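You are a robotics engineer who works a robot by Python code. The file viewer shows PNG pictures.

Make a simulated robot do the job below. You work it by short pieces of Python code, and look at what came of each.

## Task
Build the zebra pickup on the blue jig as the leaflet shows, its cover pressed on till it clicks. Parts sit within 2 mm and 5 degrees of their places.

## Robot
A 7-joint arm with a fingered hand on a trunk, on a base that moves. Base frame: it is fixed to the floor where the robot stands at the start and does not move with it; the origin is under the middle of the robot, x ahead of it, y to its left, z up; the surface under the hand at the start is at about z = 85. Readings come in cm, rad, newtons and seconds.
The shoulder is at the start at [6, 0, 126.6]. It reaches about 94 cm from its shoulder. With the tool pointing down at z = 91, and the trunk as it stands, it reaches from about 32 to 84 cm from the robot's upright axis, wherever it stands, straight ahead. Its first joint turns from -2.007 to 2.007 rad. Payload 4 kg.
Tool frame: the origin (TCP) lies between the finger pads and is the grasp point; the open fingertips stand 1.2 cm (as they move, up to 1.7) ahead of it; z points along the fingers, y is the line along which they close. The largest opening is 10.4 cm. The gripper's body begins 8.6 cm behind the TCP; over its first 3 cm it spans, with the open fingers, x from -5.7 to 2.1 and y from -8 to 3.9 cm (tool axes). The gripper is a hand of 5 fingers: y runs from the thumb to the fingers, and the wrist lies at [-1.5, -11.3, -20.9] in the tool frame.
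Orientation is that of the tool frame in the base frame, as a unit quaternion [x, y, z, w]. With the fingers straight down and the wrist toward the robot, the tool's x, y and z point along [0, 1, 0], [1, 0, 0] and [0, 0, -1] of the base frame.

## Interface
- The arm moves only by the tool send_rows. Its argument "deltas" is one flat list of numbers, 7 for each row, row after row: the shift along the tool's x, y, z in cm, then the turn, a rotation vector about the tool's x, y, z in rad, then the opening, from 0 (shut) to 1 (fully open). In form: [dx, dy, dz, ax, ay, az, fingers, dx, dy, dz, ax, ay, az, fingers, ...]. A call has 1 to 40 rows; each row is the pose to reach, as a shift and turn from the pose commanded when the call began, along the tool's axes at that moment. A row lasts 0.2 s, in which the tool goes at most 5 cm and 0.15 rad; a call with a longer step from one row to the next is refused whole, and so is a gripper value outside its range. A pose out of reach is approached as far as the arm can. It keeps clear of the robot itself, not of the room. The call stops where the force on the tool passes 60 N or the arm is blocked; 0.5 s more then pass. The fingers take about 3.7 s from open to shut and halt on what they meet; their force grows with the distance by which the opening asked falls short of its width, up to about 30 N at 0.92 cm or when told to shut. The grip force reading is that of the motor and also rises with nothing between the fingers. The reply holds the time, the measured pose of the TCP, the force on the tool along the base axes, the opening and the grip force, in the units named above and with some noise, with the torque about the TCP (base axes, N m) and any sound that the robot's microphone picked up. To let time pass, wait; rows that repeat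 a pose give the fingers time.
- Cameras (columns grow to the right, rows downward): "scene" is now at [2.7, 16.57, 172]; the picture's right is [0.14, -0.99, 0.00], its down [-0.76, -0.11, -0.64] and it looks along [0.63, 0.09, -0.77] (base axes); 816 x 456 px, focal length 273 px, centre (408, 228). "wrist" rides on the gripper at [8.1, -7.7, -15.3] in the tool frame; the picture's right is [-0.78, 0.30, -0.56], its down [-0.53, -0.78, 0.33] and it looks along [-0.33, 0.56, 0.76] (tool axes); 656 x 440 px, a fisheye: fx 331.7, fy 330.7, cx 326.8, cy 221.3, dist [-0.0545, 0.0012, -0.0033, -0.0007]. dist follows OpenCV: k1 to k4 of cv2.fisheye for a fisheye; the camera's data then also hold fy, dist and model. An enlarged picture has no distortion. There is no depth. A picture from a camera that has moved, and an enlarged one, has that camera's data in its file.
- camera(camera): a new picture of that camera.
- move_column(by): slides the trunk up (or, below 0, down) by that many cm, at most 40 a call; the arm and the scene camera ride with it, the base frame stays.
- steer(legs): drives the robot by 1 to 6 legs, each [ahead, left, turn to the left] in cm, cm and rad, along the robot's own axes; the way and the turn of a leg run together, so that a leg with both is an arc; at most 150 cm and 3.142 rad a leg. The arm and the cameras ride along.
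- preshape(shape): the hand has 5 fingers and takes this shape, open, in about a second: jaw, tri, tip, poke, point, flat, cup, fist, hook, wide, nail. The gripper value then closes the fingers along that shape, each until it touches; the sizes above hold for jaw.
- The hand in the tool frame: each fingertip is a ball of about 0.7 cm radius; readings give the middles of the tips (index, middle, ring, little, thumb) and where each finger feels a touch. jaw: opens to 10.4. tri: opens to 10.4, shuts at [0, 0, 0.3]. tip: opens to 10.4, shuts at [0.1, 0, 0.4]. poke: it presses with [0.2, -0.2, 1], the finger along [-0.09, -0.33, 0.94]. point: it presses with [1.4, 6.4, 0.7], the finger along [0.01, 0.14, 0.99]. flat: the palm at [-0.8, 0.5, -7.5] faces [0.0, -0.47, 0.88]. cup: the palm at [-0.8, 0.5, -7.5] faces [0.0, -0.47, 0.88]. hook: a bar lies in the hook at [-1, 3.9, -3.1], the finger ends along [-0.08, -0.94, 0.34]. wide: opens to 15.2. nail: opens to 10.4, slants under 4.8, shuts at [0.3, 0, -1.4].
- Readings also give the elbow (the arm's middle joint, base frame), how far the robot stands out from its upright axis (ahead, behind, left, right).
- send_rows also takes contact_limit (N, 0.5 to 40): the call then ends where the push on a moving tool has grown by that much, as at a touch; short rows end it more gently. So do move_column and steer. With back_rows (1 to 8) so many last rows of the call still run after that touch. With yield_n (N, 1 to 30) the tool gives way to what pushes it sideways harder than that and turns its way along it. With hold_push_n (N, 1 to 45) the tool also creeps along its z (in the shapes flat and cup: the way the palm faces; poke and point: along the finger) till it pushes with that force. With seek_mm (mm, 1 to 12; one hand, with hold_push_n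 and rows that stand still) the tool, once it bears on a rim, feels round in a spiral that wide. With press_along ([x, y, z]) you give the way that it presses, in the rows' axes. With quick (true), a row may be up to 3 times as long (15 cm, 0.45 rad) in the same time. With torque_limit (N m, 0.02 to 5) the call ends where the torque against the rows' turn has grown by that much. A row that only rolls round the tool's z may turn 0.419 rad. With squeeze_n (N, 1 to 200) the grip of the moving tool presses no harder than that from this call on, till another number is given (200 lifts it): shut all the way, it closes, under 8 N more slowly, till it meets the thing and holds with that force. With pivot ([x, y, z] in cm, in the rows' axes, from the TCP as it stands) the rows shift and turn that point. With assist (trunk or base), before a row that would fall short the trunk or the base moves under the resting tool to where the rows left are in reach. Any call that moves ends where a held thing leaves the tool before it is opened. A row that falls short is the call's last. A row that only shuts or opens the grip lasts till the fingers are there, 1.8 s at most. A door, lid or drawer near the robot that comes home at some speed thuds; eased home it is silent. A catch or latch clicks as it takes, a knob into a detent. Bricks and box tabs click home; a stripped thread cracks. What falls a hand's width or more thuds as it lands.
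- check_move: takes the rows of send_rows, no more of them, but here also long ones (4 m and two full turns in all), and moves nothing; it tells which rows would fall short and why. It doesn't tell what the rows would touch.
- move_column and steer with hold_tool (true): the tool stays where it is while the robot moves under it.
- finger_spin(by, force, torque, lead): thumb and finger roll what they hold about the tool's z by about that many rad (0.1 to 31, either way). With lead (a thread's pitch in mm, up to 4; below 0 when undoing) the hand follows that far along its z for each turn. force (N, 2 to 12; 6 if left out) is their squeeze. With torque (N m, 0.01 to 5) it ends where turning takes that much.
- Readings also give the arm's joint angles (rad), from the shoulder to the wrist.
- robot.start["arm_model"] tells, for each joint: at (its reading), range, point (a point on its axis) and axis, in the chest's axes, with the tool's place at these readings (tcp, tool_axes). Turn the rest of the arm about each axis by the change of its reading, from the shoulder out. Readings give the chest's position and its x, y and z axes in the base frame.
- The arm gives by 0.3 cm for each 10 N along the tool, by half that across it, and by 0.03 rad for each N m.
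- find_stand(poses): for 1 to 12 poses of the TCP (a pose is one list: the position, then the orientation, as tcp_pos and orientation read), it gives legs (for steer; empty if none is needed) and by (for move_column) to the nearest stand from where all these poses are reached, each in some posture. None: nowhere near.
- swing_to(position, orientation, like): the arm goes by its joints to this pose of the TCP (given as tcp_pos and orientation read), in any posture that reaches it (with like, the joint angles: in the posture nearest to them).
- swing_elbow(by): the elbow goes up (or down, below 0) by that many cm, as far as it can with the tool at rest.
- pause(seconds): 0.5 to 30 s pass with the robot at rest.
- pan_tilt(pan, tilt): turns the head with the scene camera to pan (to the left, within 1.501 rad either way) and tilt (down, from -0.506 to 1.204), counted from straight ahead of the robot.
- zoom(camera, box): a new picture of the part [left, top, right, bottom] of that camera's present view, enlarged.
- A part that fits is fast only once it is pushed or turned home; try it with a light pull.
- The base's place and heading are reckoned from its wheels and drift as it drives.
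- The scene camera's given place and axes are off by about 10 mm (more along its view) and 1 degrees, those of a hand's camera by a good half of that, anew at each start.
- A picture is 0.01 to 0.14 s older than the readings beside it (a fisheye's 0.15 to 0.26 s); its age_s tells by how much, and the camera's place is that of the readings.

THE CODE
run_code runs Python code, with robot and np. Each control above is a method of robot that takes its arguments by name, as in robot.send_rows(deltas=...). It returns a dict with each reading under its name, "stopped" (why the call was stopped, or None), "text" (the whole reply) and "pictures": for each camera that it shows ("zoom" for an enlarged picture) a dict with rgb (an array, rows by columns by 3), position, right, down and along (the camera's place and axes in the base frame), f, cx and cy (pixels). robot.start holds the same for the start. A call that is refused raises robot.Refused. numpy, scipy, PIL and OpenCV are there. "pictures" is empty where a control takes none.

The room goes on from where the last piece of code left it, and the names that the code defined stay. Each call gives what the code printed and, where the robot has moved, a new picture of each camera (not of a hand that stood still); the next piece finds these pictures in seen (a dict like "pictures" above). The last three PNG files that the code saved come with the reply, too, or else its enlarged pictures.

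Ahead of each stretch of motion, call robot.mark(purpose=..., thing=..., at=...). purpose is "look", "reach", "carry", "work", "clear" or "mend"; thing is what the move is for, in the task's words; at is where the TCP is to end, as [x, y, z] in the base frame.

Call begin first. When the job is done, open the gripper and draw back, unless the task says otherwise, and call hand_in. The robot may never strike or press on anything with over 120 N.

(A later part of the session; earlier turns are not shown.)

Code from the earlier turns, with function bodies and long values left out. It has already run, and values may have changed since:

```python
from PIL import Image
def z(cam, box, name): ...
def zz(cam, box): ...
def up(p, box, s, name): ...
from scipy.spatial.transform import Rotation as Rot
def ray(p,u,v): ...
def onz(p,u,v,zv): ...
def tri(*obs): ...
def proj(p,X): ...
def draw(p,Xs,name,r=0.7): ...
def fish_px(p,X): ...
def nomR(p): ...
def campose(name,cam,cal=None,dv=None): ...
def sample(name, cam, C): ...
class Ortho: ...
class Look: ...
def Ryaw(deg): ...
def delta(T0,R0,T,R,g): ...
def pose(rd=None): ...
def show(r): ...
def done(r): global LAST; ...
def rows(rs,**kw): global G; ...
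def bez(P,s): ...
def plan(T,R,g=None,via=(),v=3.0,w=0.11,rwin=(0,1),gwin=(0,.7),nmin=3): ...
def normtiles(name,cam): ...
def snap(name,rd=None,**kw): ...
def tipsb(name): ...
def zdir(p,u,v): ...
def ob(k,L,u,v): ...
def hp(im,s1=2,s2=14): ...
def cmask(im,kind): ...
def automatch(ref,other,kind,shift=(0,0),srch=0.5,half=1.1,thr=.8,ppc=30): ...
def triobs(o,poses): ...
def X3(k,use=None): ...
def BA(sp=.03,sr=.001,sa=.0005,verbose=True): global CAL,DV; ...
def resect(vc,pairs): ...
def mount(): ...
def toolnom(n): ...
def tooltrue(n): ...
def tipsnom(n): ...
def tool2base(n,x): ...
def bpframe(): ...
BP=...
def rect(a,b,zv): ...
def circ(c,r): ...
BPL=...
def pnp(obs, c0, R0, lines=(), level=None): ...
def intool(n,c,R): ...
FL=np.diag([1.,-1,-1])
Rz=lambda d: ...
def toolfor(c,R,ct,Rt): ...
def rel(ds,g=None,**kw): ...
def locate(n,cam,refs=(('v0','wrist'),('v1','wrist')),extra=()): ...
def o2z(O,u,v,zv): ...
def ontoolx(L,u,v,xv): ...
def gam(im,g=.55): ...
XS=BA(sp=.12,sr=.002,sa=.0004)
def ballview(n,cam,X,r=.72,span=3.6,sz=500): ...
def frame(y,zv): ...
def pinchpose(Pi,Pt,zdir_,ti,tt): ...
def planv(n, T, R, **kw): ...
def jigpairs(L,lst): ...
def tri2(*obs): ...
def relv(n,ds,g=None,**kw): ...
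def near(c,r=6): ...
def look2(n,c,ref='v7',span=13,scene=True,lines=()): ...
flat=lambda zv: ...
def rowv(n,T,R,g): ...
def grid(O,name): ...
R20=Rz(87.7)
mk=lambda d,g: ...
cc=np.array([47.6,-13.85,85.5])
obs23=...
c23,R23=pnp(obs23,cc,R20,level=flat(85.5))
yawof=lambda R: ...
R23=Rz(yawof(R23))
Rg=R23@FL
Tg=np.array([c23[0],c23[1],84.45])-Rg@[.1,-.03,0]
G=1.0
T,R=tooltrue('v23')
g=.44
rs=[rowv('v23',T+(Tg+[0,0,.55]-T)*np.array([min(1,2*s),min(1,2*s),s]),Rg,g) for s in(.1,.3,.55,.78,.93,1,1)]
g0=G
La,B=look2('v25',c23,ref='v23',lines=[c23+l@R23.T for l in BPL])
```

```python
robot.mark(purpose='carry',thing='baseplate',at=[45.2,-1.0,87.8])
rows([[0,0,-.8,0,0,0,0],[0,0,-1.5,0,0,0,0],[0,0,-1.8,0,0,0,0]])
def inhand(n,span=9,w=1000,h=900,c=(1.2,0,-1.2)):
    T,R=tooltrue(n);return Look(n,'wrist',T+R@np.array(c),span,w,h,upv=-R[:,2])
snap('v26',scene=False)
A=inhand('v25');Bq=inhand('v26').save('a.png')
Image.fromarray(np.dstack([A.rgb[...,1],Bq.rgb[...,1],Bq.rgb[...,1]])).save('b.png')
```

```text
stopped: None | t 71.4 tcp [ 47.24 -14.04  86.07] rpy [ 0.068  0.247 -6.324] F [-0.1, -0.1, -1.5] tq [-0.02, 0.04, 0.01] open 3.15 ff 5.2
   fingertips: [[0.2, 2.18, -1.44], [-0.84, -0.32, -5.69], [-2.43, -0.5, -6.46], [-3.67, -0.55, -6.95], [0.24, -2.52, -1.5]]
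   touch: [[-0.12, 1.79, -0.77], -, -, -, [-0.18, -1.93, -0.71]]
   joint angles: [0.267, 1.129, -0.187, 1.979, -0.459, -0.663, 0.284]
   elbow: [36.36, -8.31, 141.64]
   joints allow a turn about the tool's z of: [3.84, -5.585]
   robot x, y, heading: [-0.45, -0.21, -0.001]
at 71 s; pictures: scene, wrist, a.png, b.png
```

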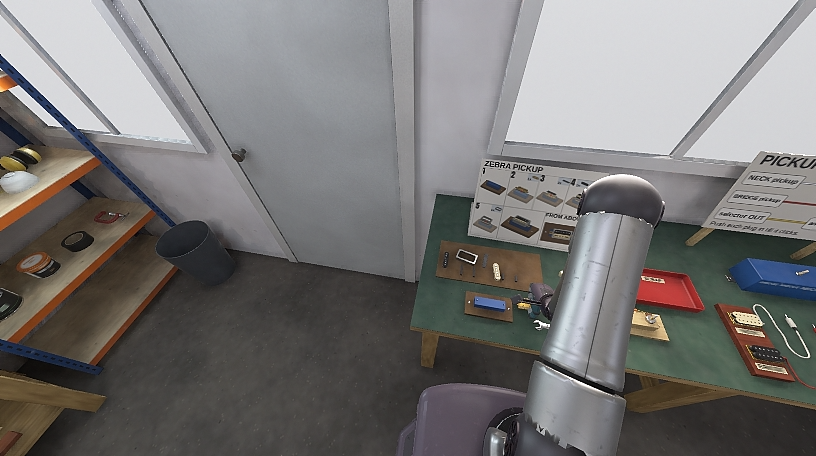

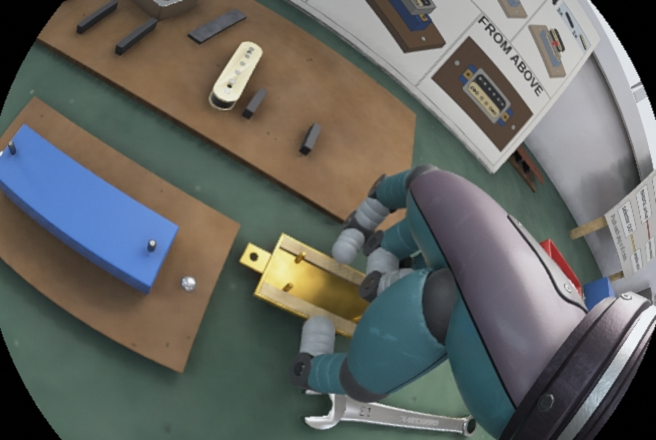

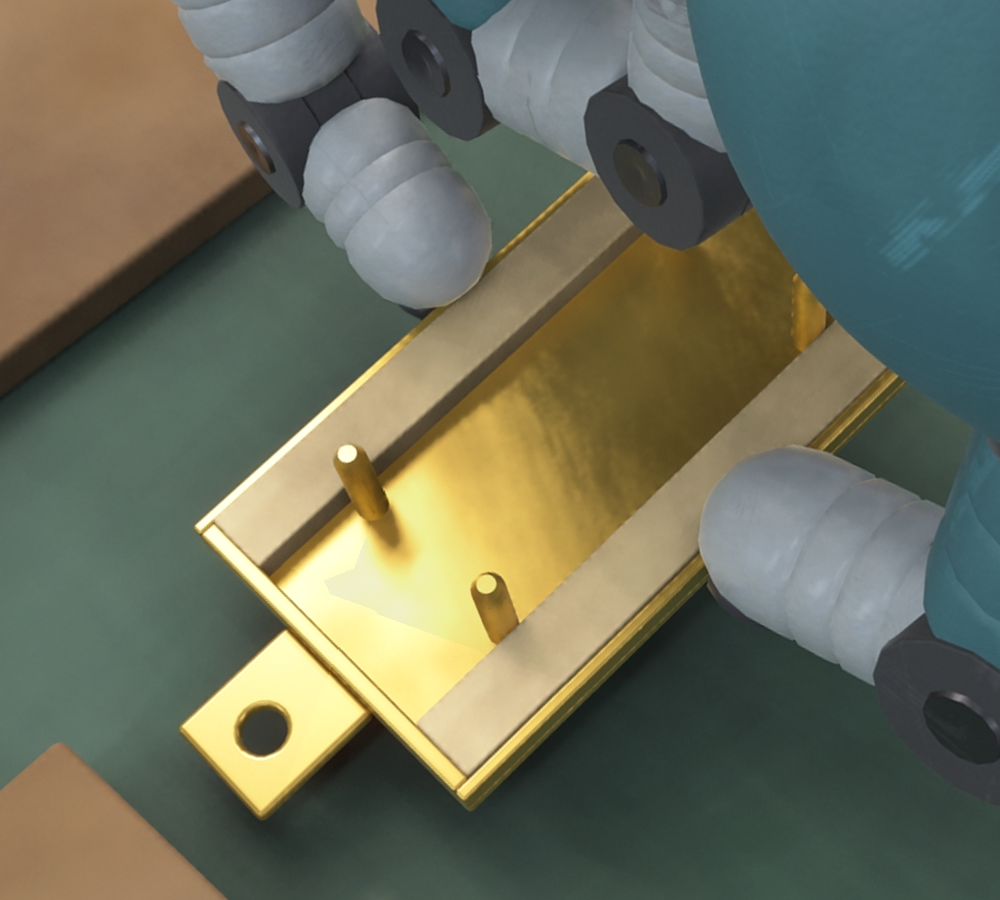

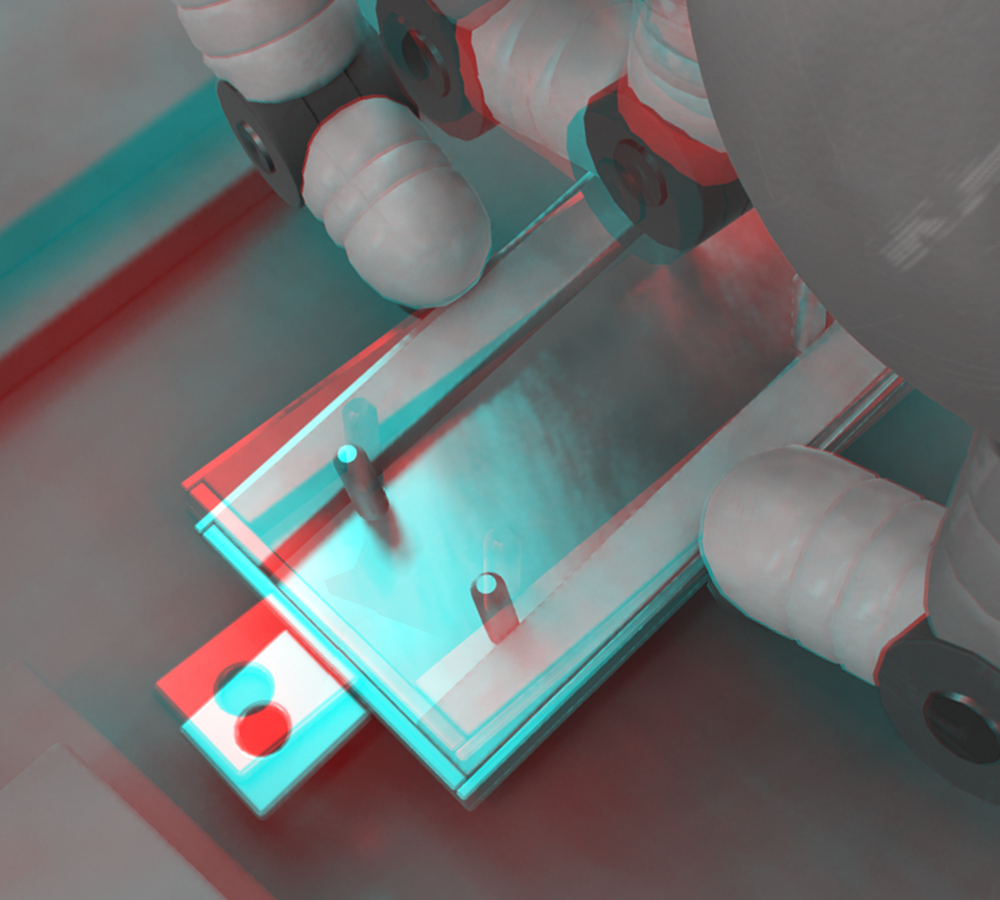

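```python
locate('v26','wrist',refs=(('v23','wrist'),))
La=Bq;T,R=tooltrue('v26')
c26,R26=pnp([(La,BP[k],uv) for k,uv in [('hf',(263,729)),('cfl',(465,799)),('cfr',(194,525)),('pfl',(486,583)),('pfr',(346,454)),('efr',(179,727)),('efl',(261,817))]],T+R@[0,0,-1.1],R@FL,
  lines=[(La,BP['cfl'],BP['cnl'],(893,374)),(La,BP['cfr'],BP['cnr'],(588,172))])
ct,Rt=intool('v26',c26,R26);print(ct,np.degrees(Rot.from_matrix(Rt@FL).as_rotvec()),c26)
print('touch in plate',(tool2base('v26',[[-.12,1.79,-.77],[-.18,-1.93,-.71]])-c26)@R26,(tipsb('v26')-c26)@R26)
for k in BP: print(k,c26+R26@BP[k],ct+Rt@BP[k])
La.save('a.png',lines=[c26+l@R26.T for l in BPL]);
```

```text
('v26', 'wrist') shift [ 0.034  0.027 -0.071] rot [-0.05  -0.096 -0.029] n 86 med mrad 0.28959392098410136
pnp res [ 0.3  0.5 -2.3 -0.9  0.5  1.6 -0.  -0.2  2.5 -0.4 -1.2 -0.4  0.7  0.7  0.5 -1.5] sd [0.028 0.021 0.068] [0.467 0.51  0.224]
[ 0.213 -0.136 -1.061] [ -1.121 -11.91    0.037] [ 47.332 -13.845  86.977]
touch in plate [[-0.261 -1.919 -0.391]
 [-0.317  1.801 -0.39 ]] [[-0.085 -2.323  0.323]
 [-1.986  0.095  4.314]
 [-3.702  0.263  4.743]
 [-5.016  0.305  4.967]
 [-0.071  2.375  0.481]]
hf [47.781 -9.873 85.843] [ 4.21  -0.119  0.073]
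hn [ 46.878 -17.934  87.553] [-3.901 -0.141 -1.638]
cfl [ 45.876 -10.403  86.265] [ 3.474 -1.957 -0.338]
cfr [ 49.514 -10.8    86.313] [ 3.479  1.703 -0.409]
cnl [ 45.15  -16.889  87.641] [-3.052 -1.974 -1.714]
cnr [ 48.788 -17.286  87.689] [-3.047  1.685 -1.785]
pfl [ 46.672 -11.635  87.396] [ 2.337 -1.037 -1.475]
pfr [ 48.432 -11.827  87.419] [ 2.339  0.733 -1.509]
pnl [ 46.239 -15.505  88.217] [-1.557 -1.048 -2.296]
pnr [ 47.998 -15.698  88.24 ] [-1.555  0.722 -2.331]
efl [47.249 -9.294 85.721] [ 4.727 -0.711  0.199]
efr [48.428 -9.423 85.736] [4.729 0.475 0.175]
enl [ 46.23  -18.386  87.65 ] [-4.422 -0.736 -1.731]
enr [ 47.409 -18.515  87.665] [-4.42   0.45  -1.754]
at 71 s; pictures: a.png
```

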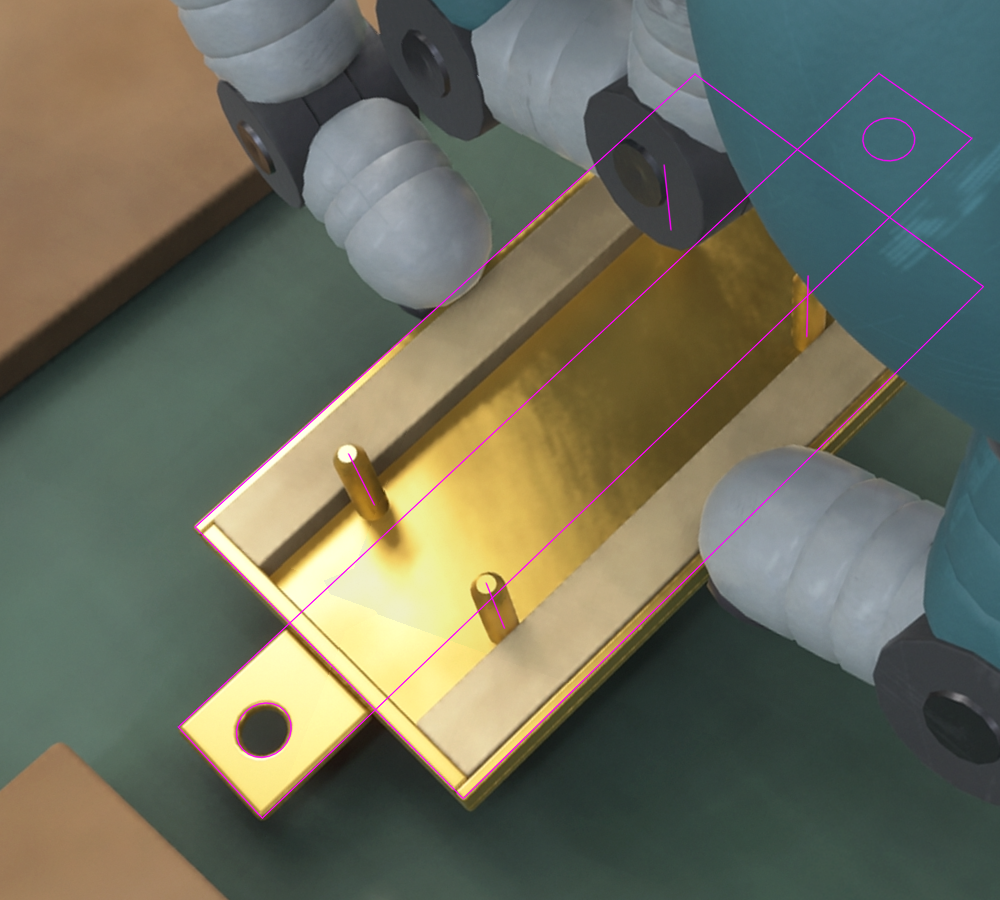

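```python
Tt,Rtt=toolfor(c26+[0,0,.1],Rz(85),ct,Rt)
rows(planv('v26',Tt,Rtt,w=.09,nmin=4))
snap('v27',scene=False);locate('v27','wrist',refs=(('v23','wrist'),))
A=inhand('v26');La=inhand('v27');T,R=tooltrue('v27');La.save('a.png',lines=[T+(ct+l@Rt.T)@R.T for l in BPL]);
```

```text
stopped: None | t 72.8 tcp [ 47.27 -14.03  86.1 ] rpy [11.903  0.95  -5.199] F [-0.3, 0.7, -0.7] tq [0.01, 0.03, 0.04] open 3.11 ff 5.1
   fingertips: [[0.2, 2.18, -1.44], [-0.84, -0.32, -5.69], [-2.43, -0.5, -6.46], [-3.67, -0.55, -6.95], [0.24, -2.52, -1.5]]
   touch: [[-0.13, 1.67, -0.77], -, -, -, [-0.22, -1.95, -0.77]]
   joint angles: [0.517, 1.14, -0.047, 1.911, -0.845, -0.625, 0.503]
   elbow: [33.54, -15.61, 141.16]
   joints allow a turn about the tool's z of: [4.014, -5.585]
   robot x, y, heading: [-0.45, -0.21, -0.001]
('v27', 'wrist') shift [-0.026 -0.021  0.05 ] rot [-0.592  0.081  0.084] n 82 med mrad 0.3508921253114258
at 73 s; pictures: scene, wrist, a.png
```

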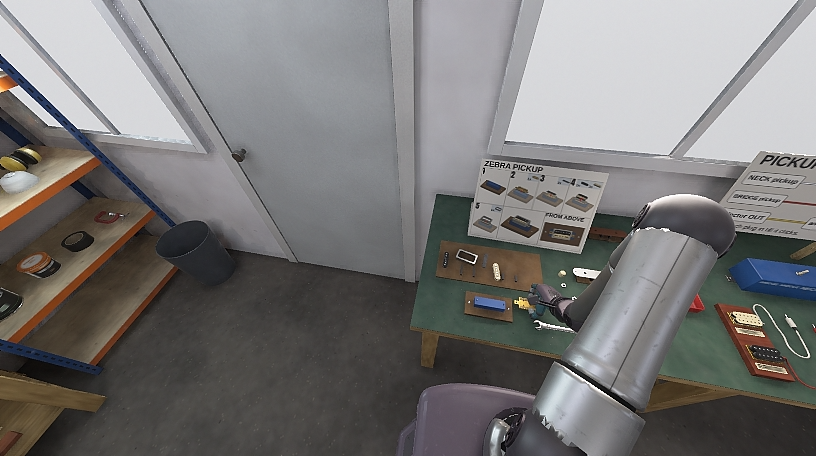

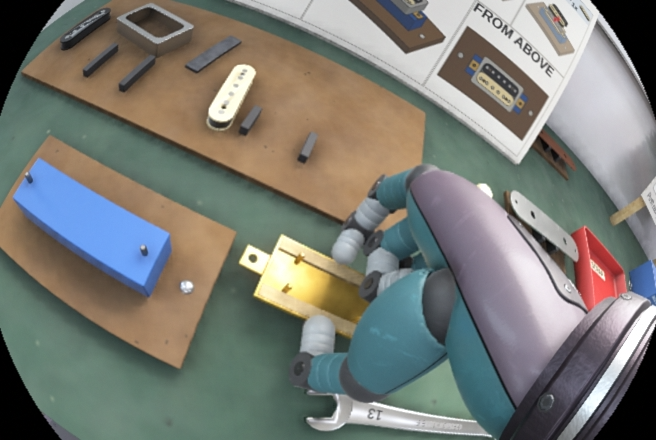

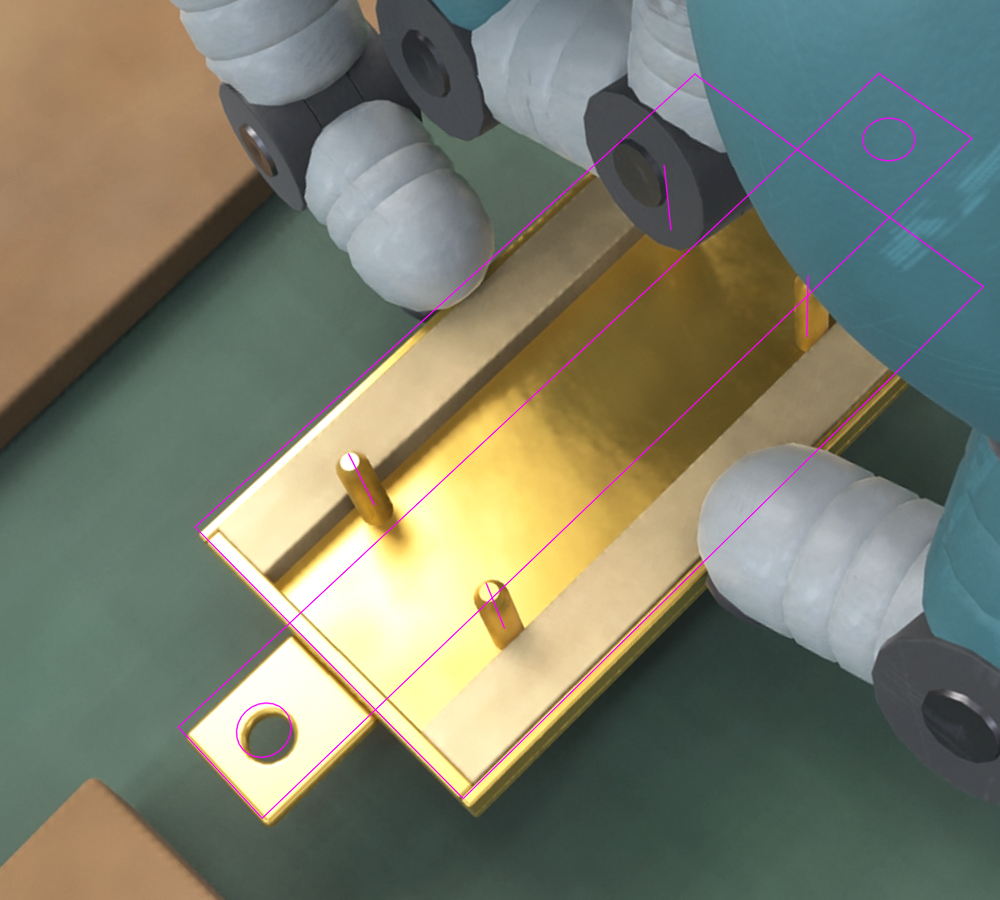

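```python
c27,R27=pnp([(La,BP[k],uv) for k,uv in [('hf',(269,735)),('cfl',(472,805)),('cfr',(199,533)),('pfl',(489,591)),('pfr',(350,462)),('efr',(186,734)),('efl',(268,824))]],T+R@ct,R@Rt,
  lines=[(La,BP['cfl'],BP['cnl'],(895,375)),(La,BP['cfr'],BP['cnr'],(590,173))])
ct,Rt=intool('v27',c27,R27);print(ct,np.degrees(Rot.from_matrix(Rt@FL).as_rotvec()))
cj=(XS['jigpinL']+XS['jigpinR'])/2;cj[2]=88.56+.42;d=XS['jigpinL']-XS['jigpinR'];Rj=Rz(np.degrees(np.arctan2(d[1],d[0])));print(cj,yawof(Rj),XS['jigpinL'],XS['jigbaseL'])
Tt,Rtt=toolfor(cj+[0,0,1.2],Rj@Rot.from_euler('y',-1,degrees=True).as_matrix(),ct,Rt)
robot.mark(purpose='carry',thing='baseplate',at=(Tt-[0,0,1.2]).round(2).tolist())
rs=planv('v27',Tt,Rtt,via=[T+[0,0,4.2],T+[-1,3,4.2],Tt+[0,-1,1.2]],v=2.2);print(len(rs))
print(np.round([T+R@np.array(r[:3])-Tt for r in rs],1))
rs+=[rs[-1]]
rows(rs)
snap('v28');locate('v28','wrist',refs=(('v0','wrist'),('v5','wrist')));locate('v28','scene',refs=[('v0','scene')])
JP=[XS[k] for k in XS if k.startswith('jig')]
La=inhand('v28',c=(1.6,0,-.6));T,R=tooltrue('v28');La.save('a.png',JP,lines=[T+(ct+l@Rt.T)@R.T for l in BPL]);
Lb=Look('v28','scene',cj,13,1000,700).save('b.png',JP)
```

```text
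pnp res [ 0.9  1.2 -3.3 -0.9  0.2  1.1  0.8 -0.5  1.7 -0.3 -1.1 -0.2  1.3  0.2  0.7 -1.4] sd [0.028 0.008 0.07 ] [0.47  0.521 0.198]
[ 0.201 -0.152 -0.993] [ -1.497 -12.735  -0.307]
[45.233 -0.92  88.98 ] 87.71236400678126 [45.399  3.233 89.242] [45.387  3.234 88.565]
14
[[  2.1 -13.1  -2.8]
 [  2.  -13.1  -2.2]
 [  2.  -12.8  -1.4]
 [  1.9 -12.3  -0.6]
 [  1.6 -11.4   0.1]
 [  1.4 -10.    0.5]
 [  1.   -8.1   0.8]
 [  0.7  -6.1   0.9]
 [  0.4  -4.    0.8]
 [  0.2  -2.3   0.7]
 [  0.1  -1.1   0.5]
 [  0.   -0.4   0.2]
 [  0.   -0.1   0.1]
 [  0.    0.    0. ]]
stopped: None | t 76.0 tcp [45.25 -0.75 89.21] rpy [14.019  1.714 -2.647] F [0.6, -0.6, -1.0] tq [0.03, 0.0, -0.01] open 3.1 ff 4.9
   fingertips: [[0.21, 2.25, -1.28], [-0.84, -0.32, -5.69], [-2.43, -0.5, -6.46], [-3.67, -0.55, -6.95], [0.08, -2.55, -1.51]]
   touch: [[-0.22, 1.84, -0.82], -, -, -, [-0.2, -1.88, -0.68]]
   joint angles: [0.244, 1.035, 0.003, 2.14, -0.494, -0.688, 0.377]
   elbow: [35.25, -7.28, 144.46]
   joints allow a turn about the tool's z of: [4.014, -5.76]
   robot x, y, heading: [-0.45, -0.21, -0.001]
('v28', 'wrist') shift [-0.026 -0.025  0.023] rot [0.078 0.138 0.022] n 263 med mrad 0.7096730744086156
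('v28', 'scene') shift [-0.004 -0.038  0.   ] rot [ 0.039 -0.01   0.019] n 163 med mrad 0.16339795873543
at 76 s; pictures: scene, wrist, a.png, b.png
```

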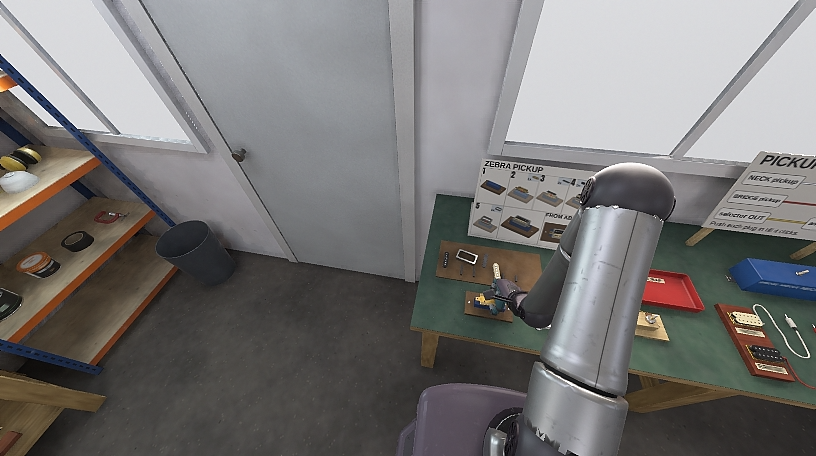

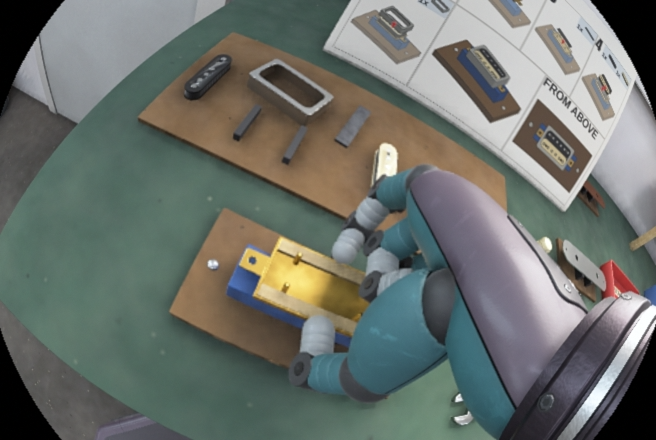

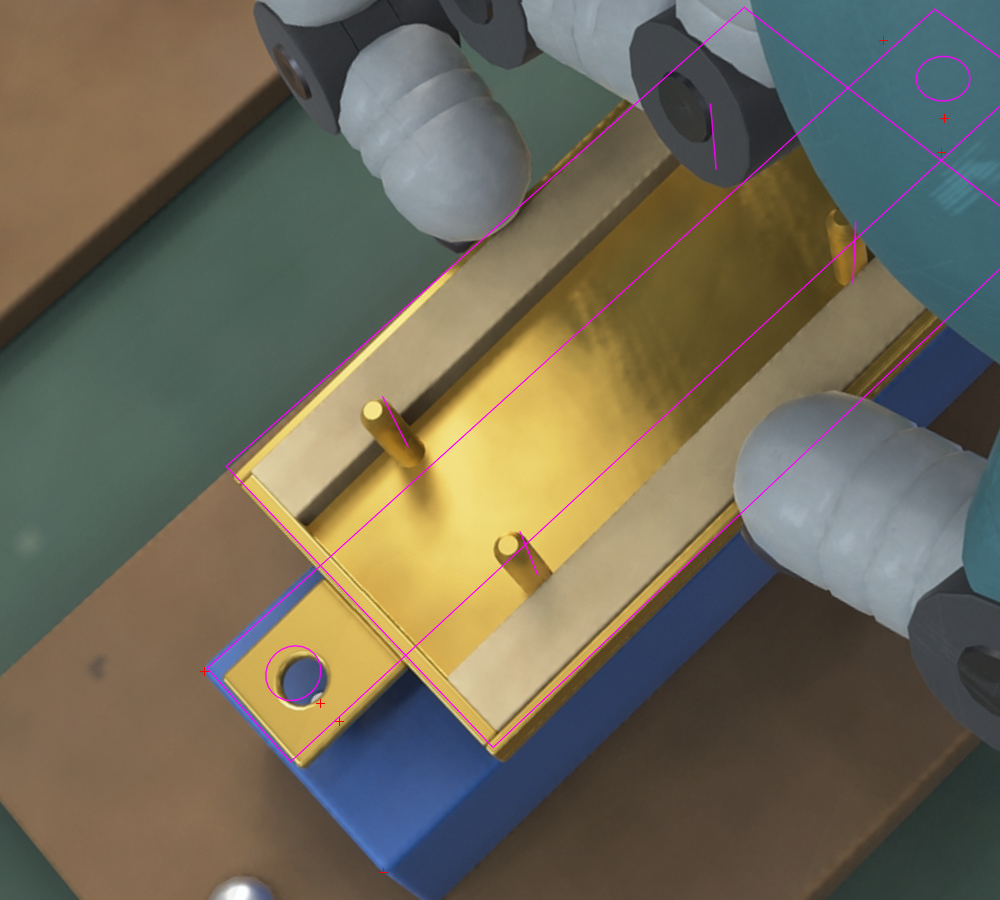

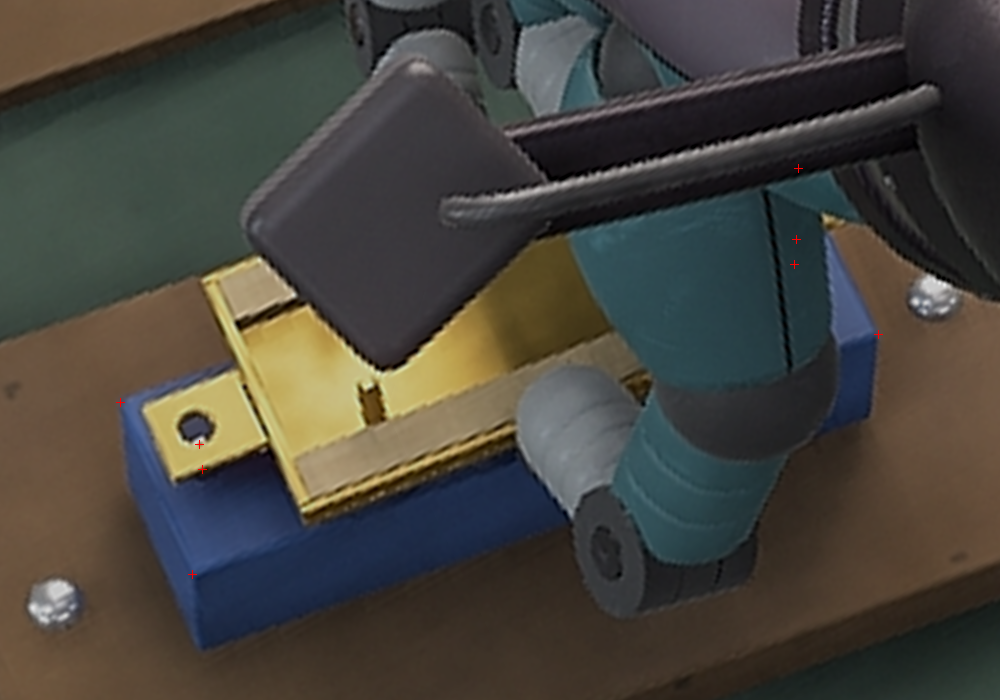

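```python
c28,R28=pnp([(La,BP[k],uv) for k,uv in [('hf',(303,680)),('cfl',(497,754)),('cfr',(233,479)),('pfl',(508,545)),('pfr',(372,410)),('efr',(223,680)),('efl',(300,766)),('pnl',(839,217))]]+[(Lb,BP['hf'],(196,427)),(Lb,BP['cfr'],(203,278))],T+R@ct,R@Rt,
  lines=[(La,BP['cfl'],BP['cnl'],(931,313)),(La,BP['cfr'],BP['cnr'],(625,100))])
ct,Rt=intool('v28',c28,R28);print(ct,np.degrees(Rot.from_matrix(Rt@FL).as_rotvec()))
print('in jig frame',(c28-cj)@Rj,np.degrees(Rot.from_matrix(Rj.T@R28).as_rotvec()))
for k in('hf','hn'): print(k,(c28+R28@BP[k]-cj)@Rj)
print('touch in plate',(tool2base('v28',[[-.22,1.84,-.82],[-.2,-1.88,-.68]])-c28)@R28)
La.save('a.png',JP,lines=[c28+l@R28.T for l in BPL]);Lb.save('b.png',JP,lines=[c28+l@R28.T for l in BPL]);
```

```text
pnp res [ 0.8  1.7 -3.8 -1.   0.7  1.5  0.6 -1.2  2.5  2.2 -0.6 -1.3  2.9  3.  -1.6  0.4  0.7 -4.5  0.7 -2.8  0.7 -1. ] sd [0.015 0.006 0.037] [0.376 0.367 0.158]
[ 0.208 -0.071 -0.892] [ -0.422 -18.321  -0.259]
in jig frame [ 0.018 -0.147  1.186] [ 1.268  4.354 -0.013]
hf [ 4.13  -0.138  0.587]
hn [-4.136 -0.144  1.217]
touch in plate [[-0.39  -1.908 -0.218]
 [-0.315  1.813 -0.315]]
at 76 s; pictures: a.png, b.png
```

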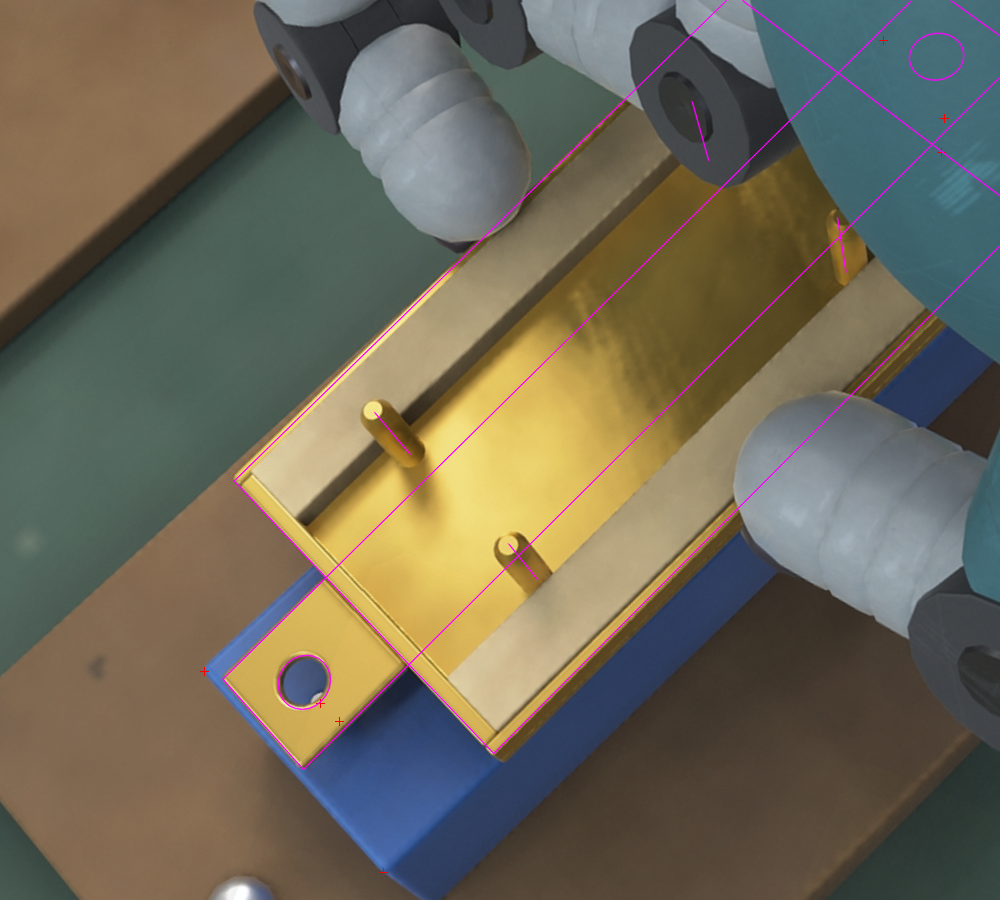

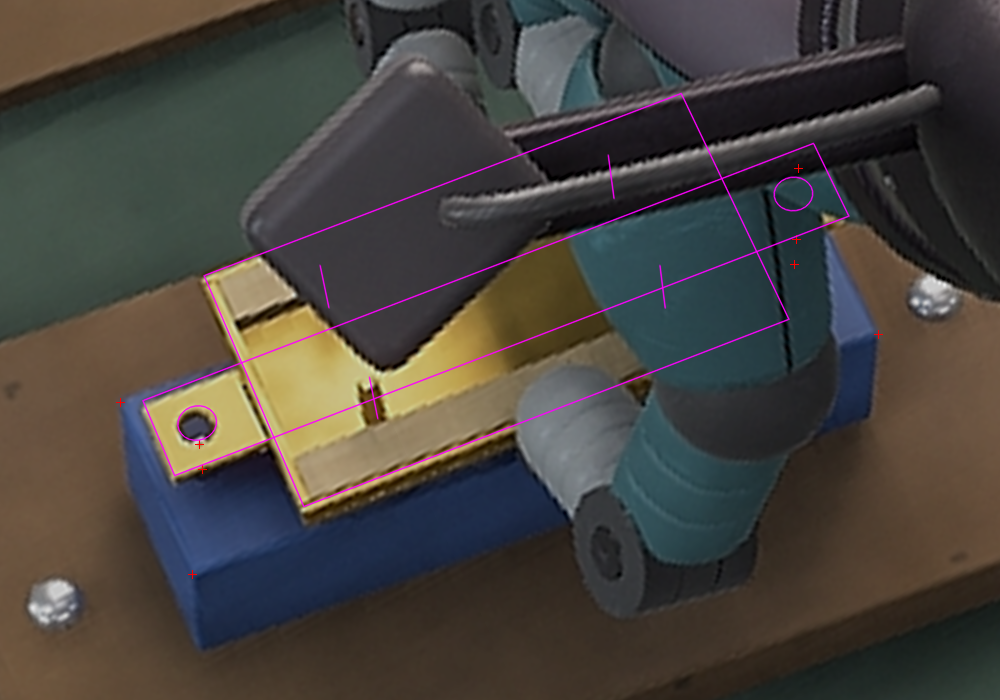

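```python
relv('v28',[Rj@d for d in [[0,.125,0],[0,.125,-.08],[0,.125,-.3],[0,.125,-.55],[0,.125,-.8],[0,.125,-1.0],[0,.125,-1.13]]],contact_limit=3)
def jiglook(n,c=(1.6,0,-.6),refs=(('v0','wrist'),('v5','wrist')),lines=None,span=9):
    snap(n);locate(n,'wrist',refs=refs);locate(n,'scene',refs=[('v0','scene')])
    lines=[cj+l@Rj.T for l in BPL] if lines is None else lines
    return inhand(n,span=span,c=c).save('a.png',JP[:2],lines=lines),Look(n,'scene',cj,13,1000,700).save('b.png',JP[:2],lines=lines)
La,Lb=jiglook('v29')
```

```text
stopped: None | t 77.7 tcp [45.2  -0.88 88.15] rpy [14.019  1.714 -2.647] F [1.3, 0.1, 1.2] tq [0.04, 0.03, -0.04] open 3.1 ff 5.0
   fingertips: [[0.2, 2.29, -1.39], [-0.84, -0.32, -5.69], [-2.43, -0.5, -6.46], [-3.67, -0.55, -6.95], [0.08, -2.55, -1.51]]
   touch: [[-0.27, 1.76, -0.83], -, -, -, [-0.2, -1.9, -0.72]]
   joint angles: [0.241, 1.072, -0.002, 2.128, -0.483, -0.71, 0.365]
   elbow: [35.91, -7.32, 143.41]
   joints allow a turn about the tool's z of: [4.014, -5.585]
   robot x, y, heading: [-0.45, -0.21, -0.001]
('v29', 'wrist') shift [-0.047  0.028  0.07 ] rot [0.081 0.074 0.038] n 264 med mrad 0.7146743835323623
('v29', 'scene') shift [-0.002  0.018 -0.017] rot [ 0.004 -0.009  0.012] n 160 med mrad 0.18991294831804784
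at 78 s; pictures: scene, wrist, a.png, b.png
```

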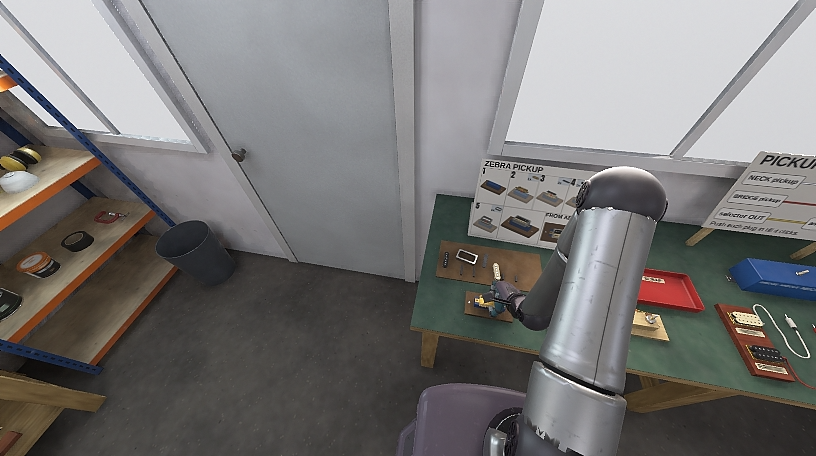

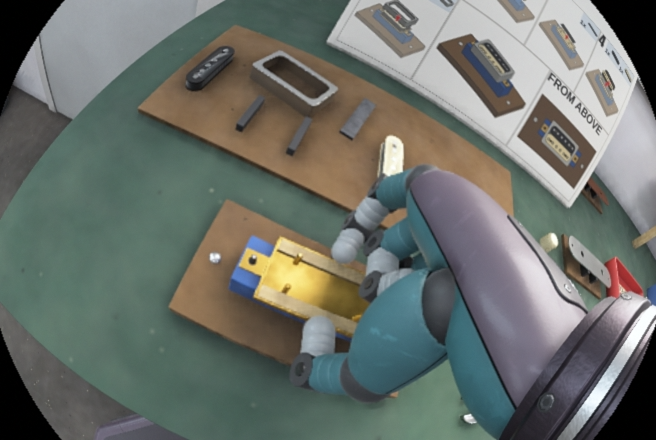

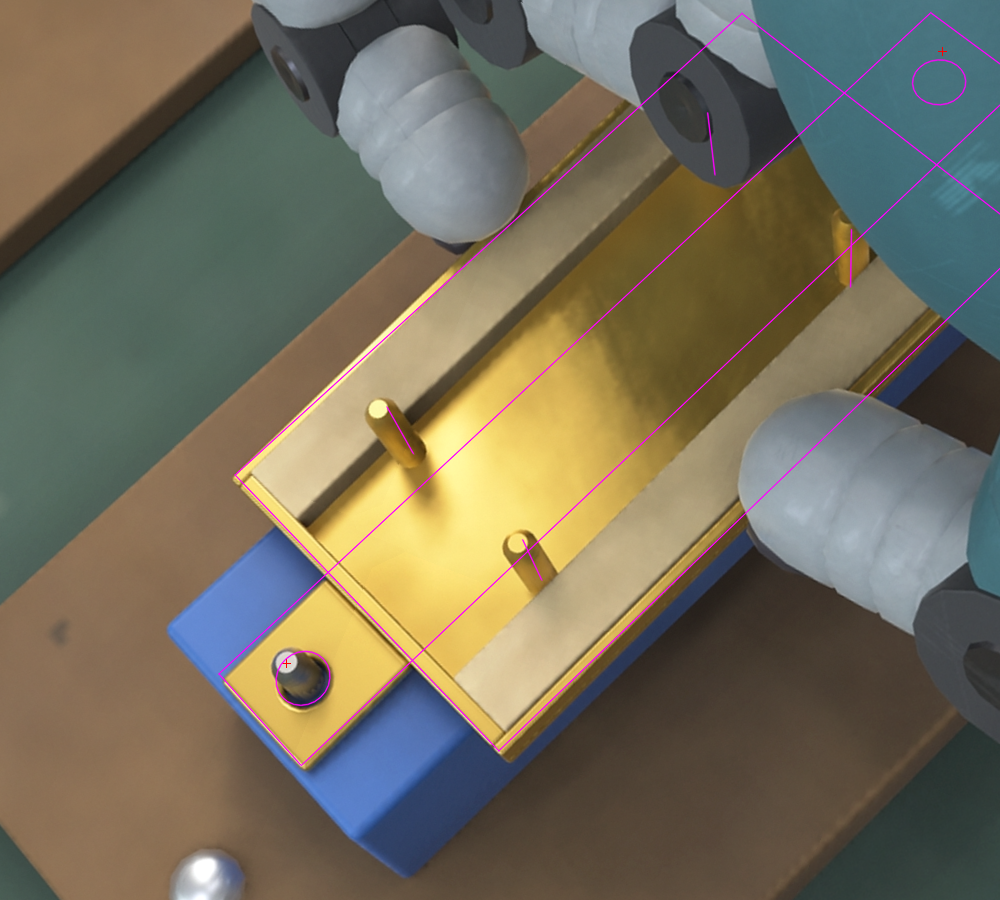

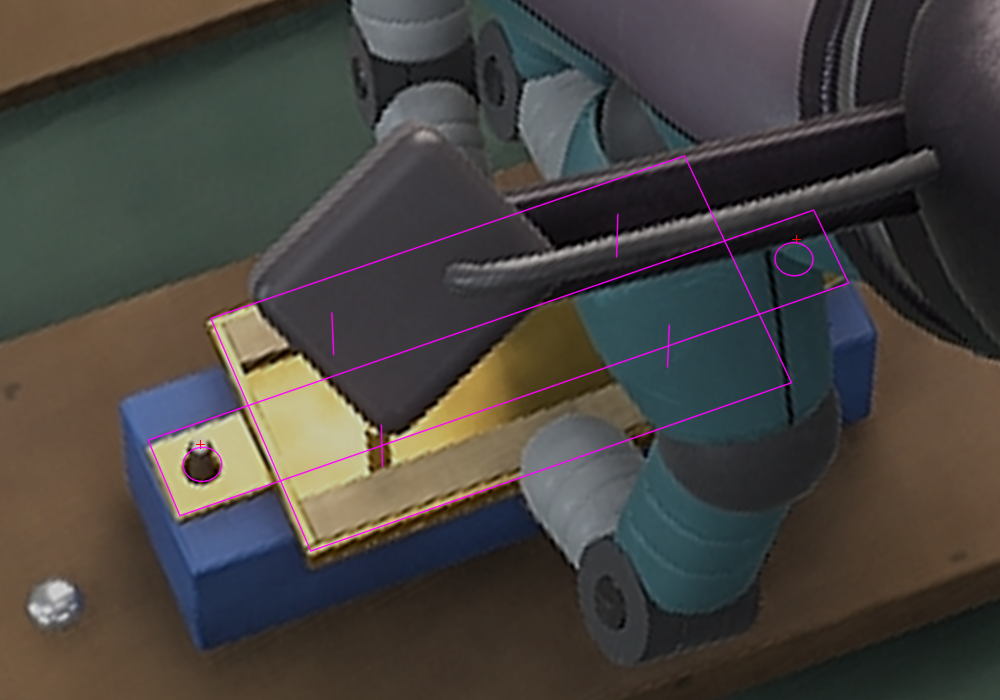

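```python
def multi(views,X,span,name,w=420,h=900):
    Ls=[Look(n,'wrist',X,span,w,h,upv=(1,0,0)) for n in views];Image.fromarray(gam(np.hstack([L.rgb for L in Ls]),.8)).save(name);return Ls
LM=multi(['v1','v4','v6'],[63,0,85.9],3.6,'a.png')
LC=multi(['v1','v4','v6'],[58.5,-3.9,86.6],3.9,'b.png')
LK=multi(['v0','v5','v28'],[61,14.1,86.6],3.9,'c.png')
```

```text
at 78 s; pictures: a.png, b.png, c.png
```

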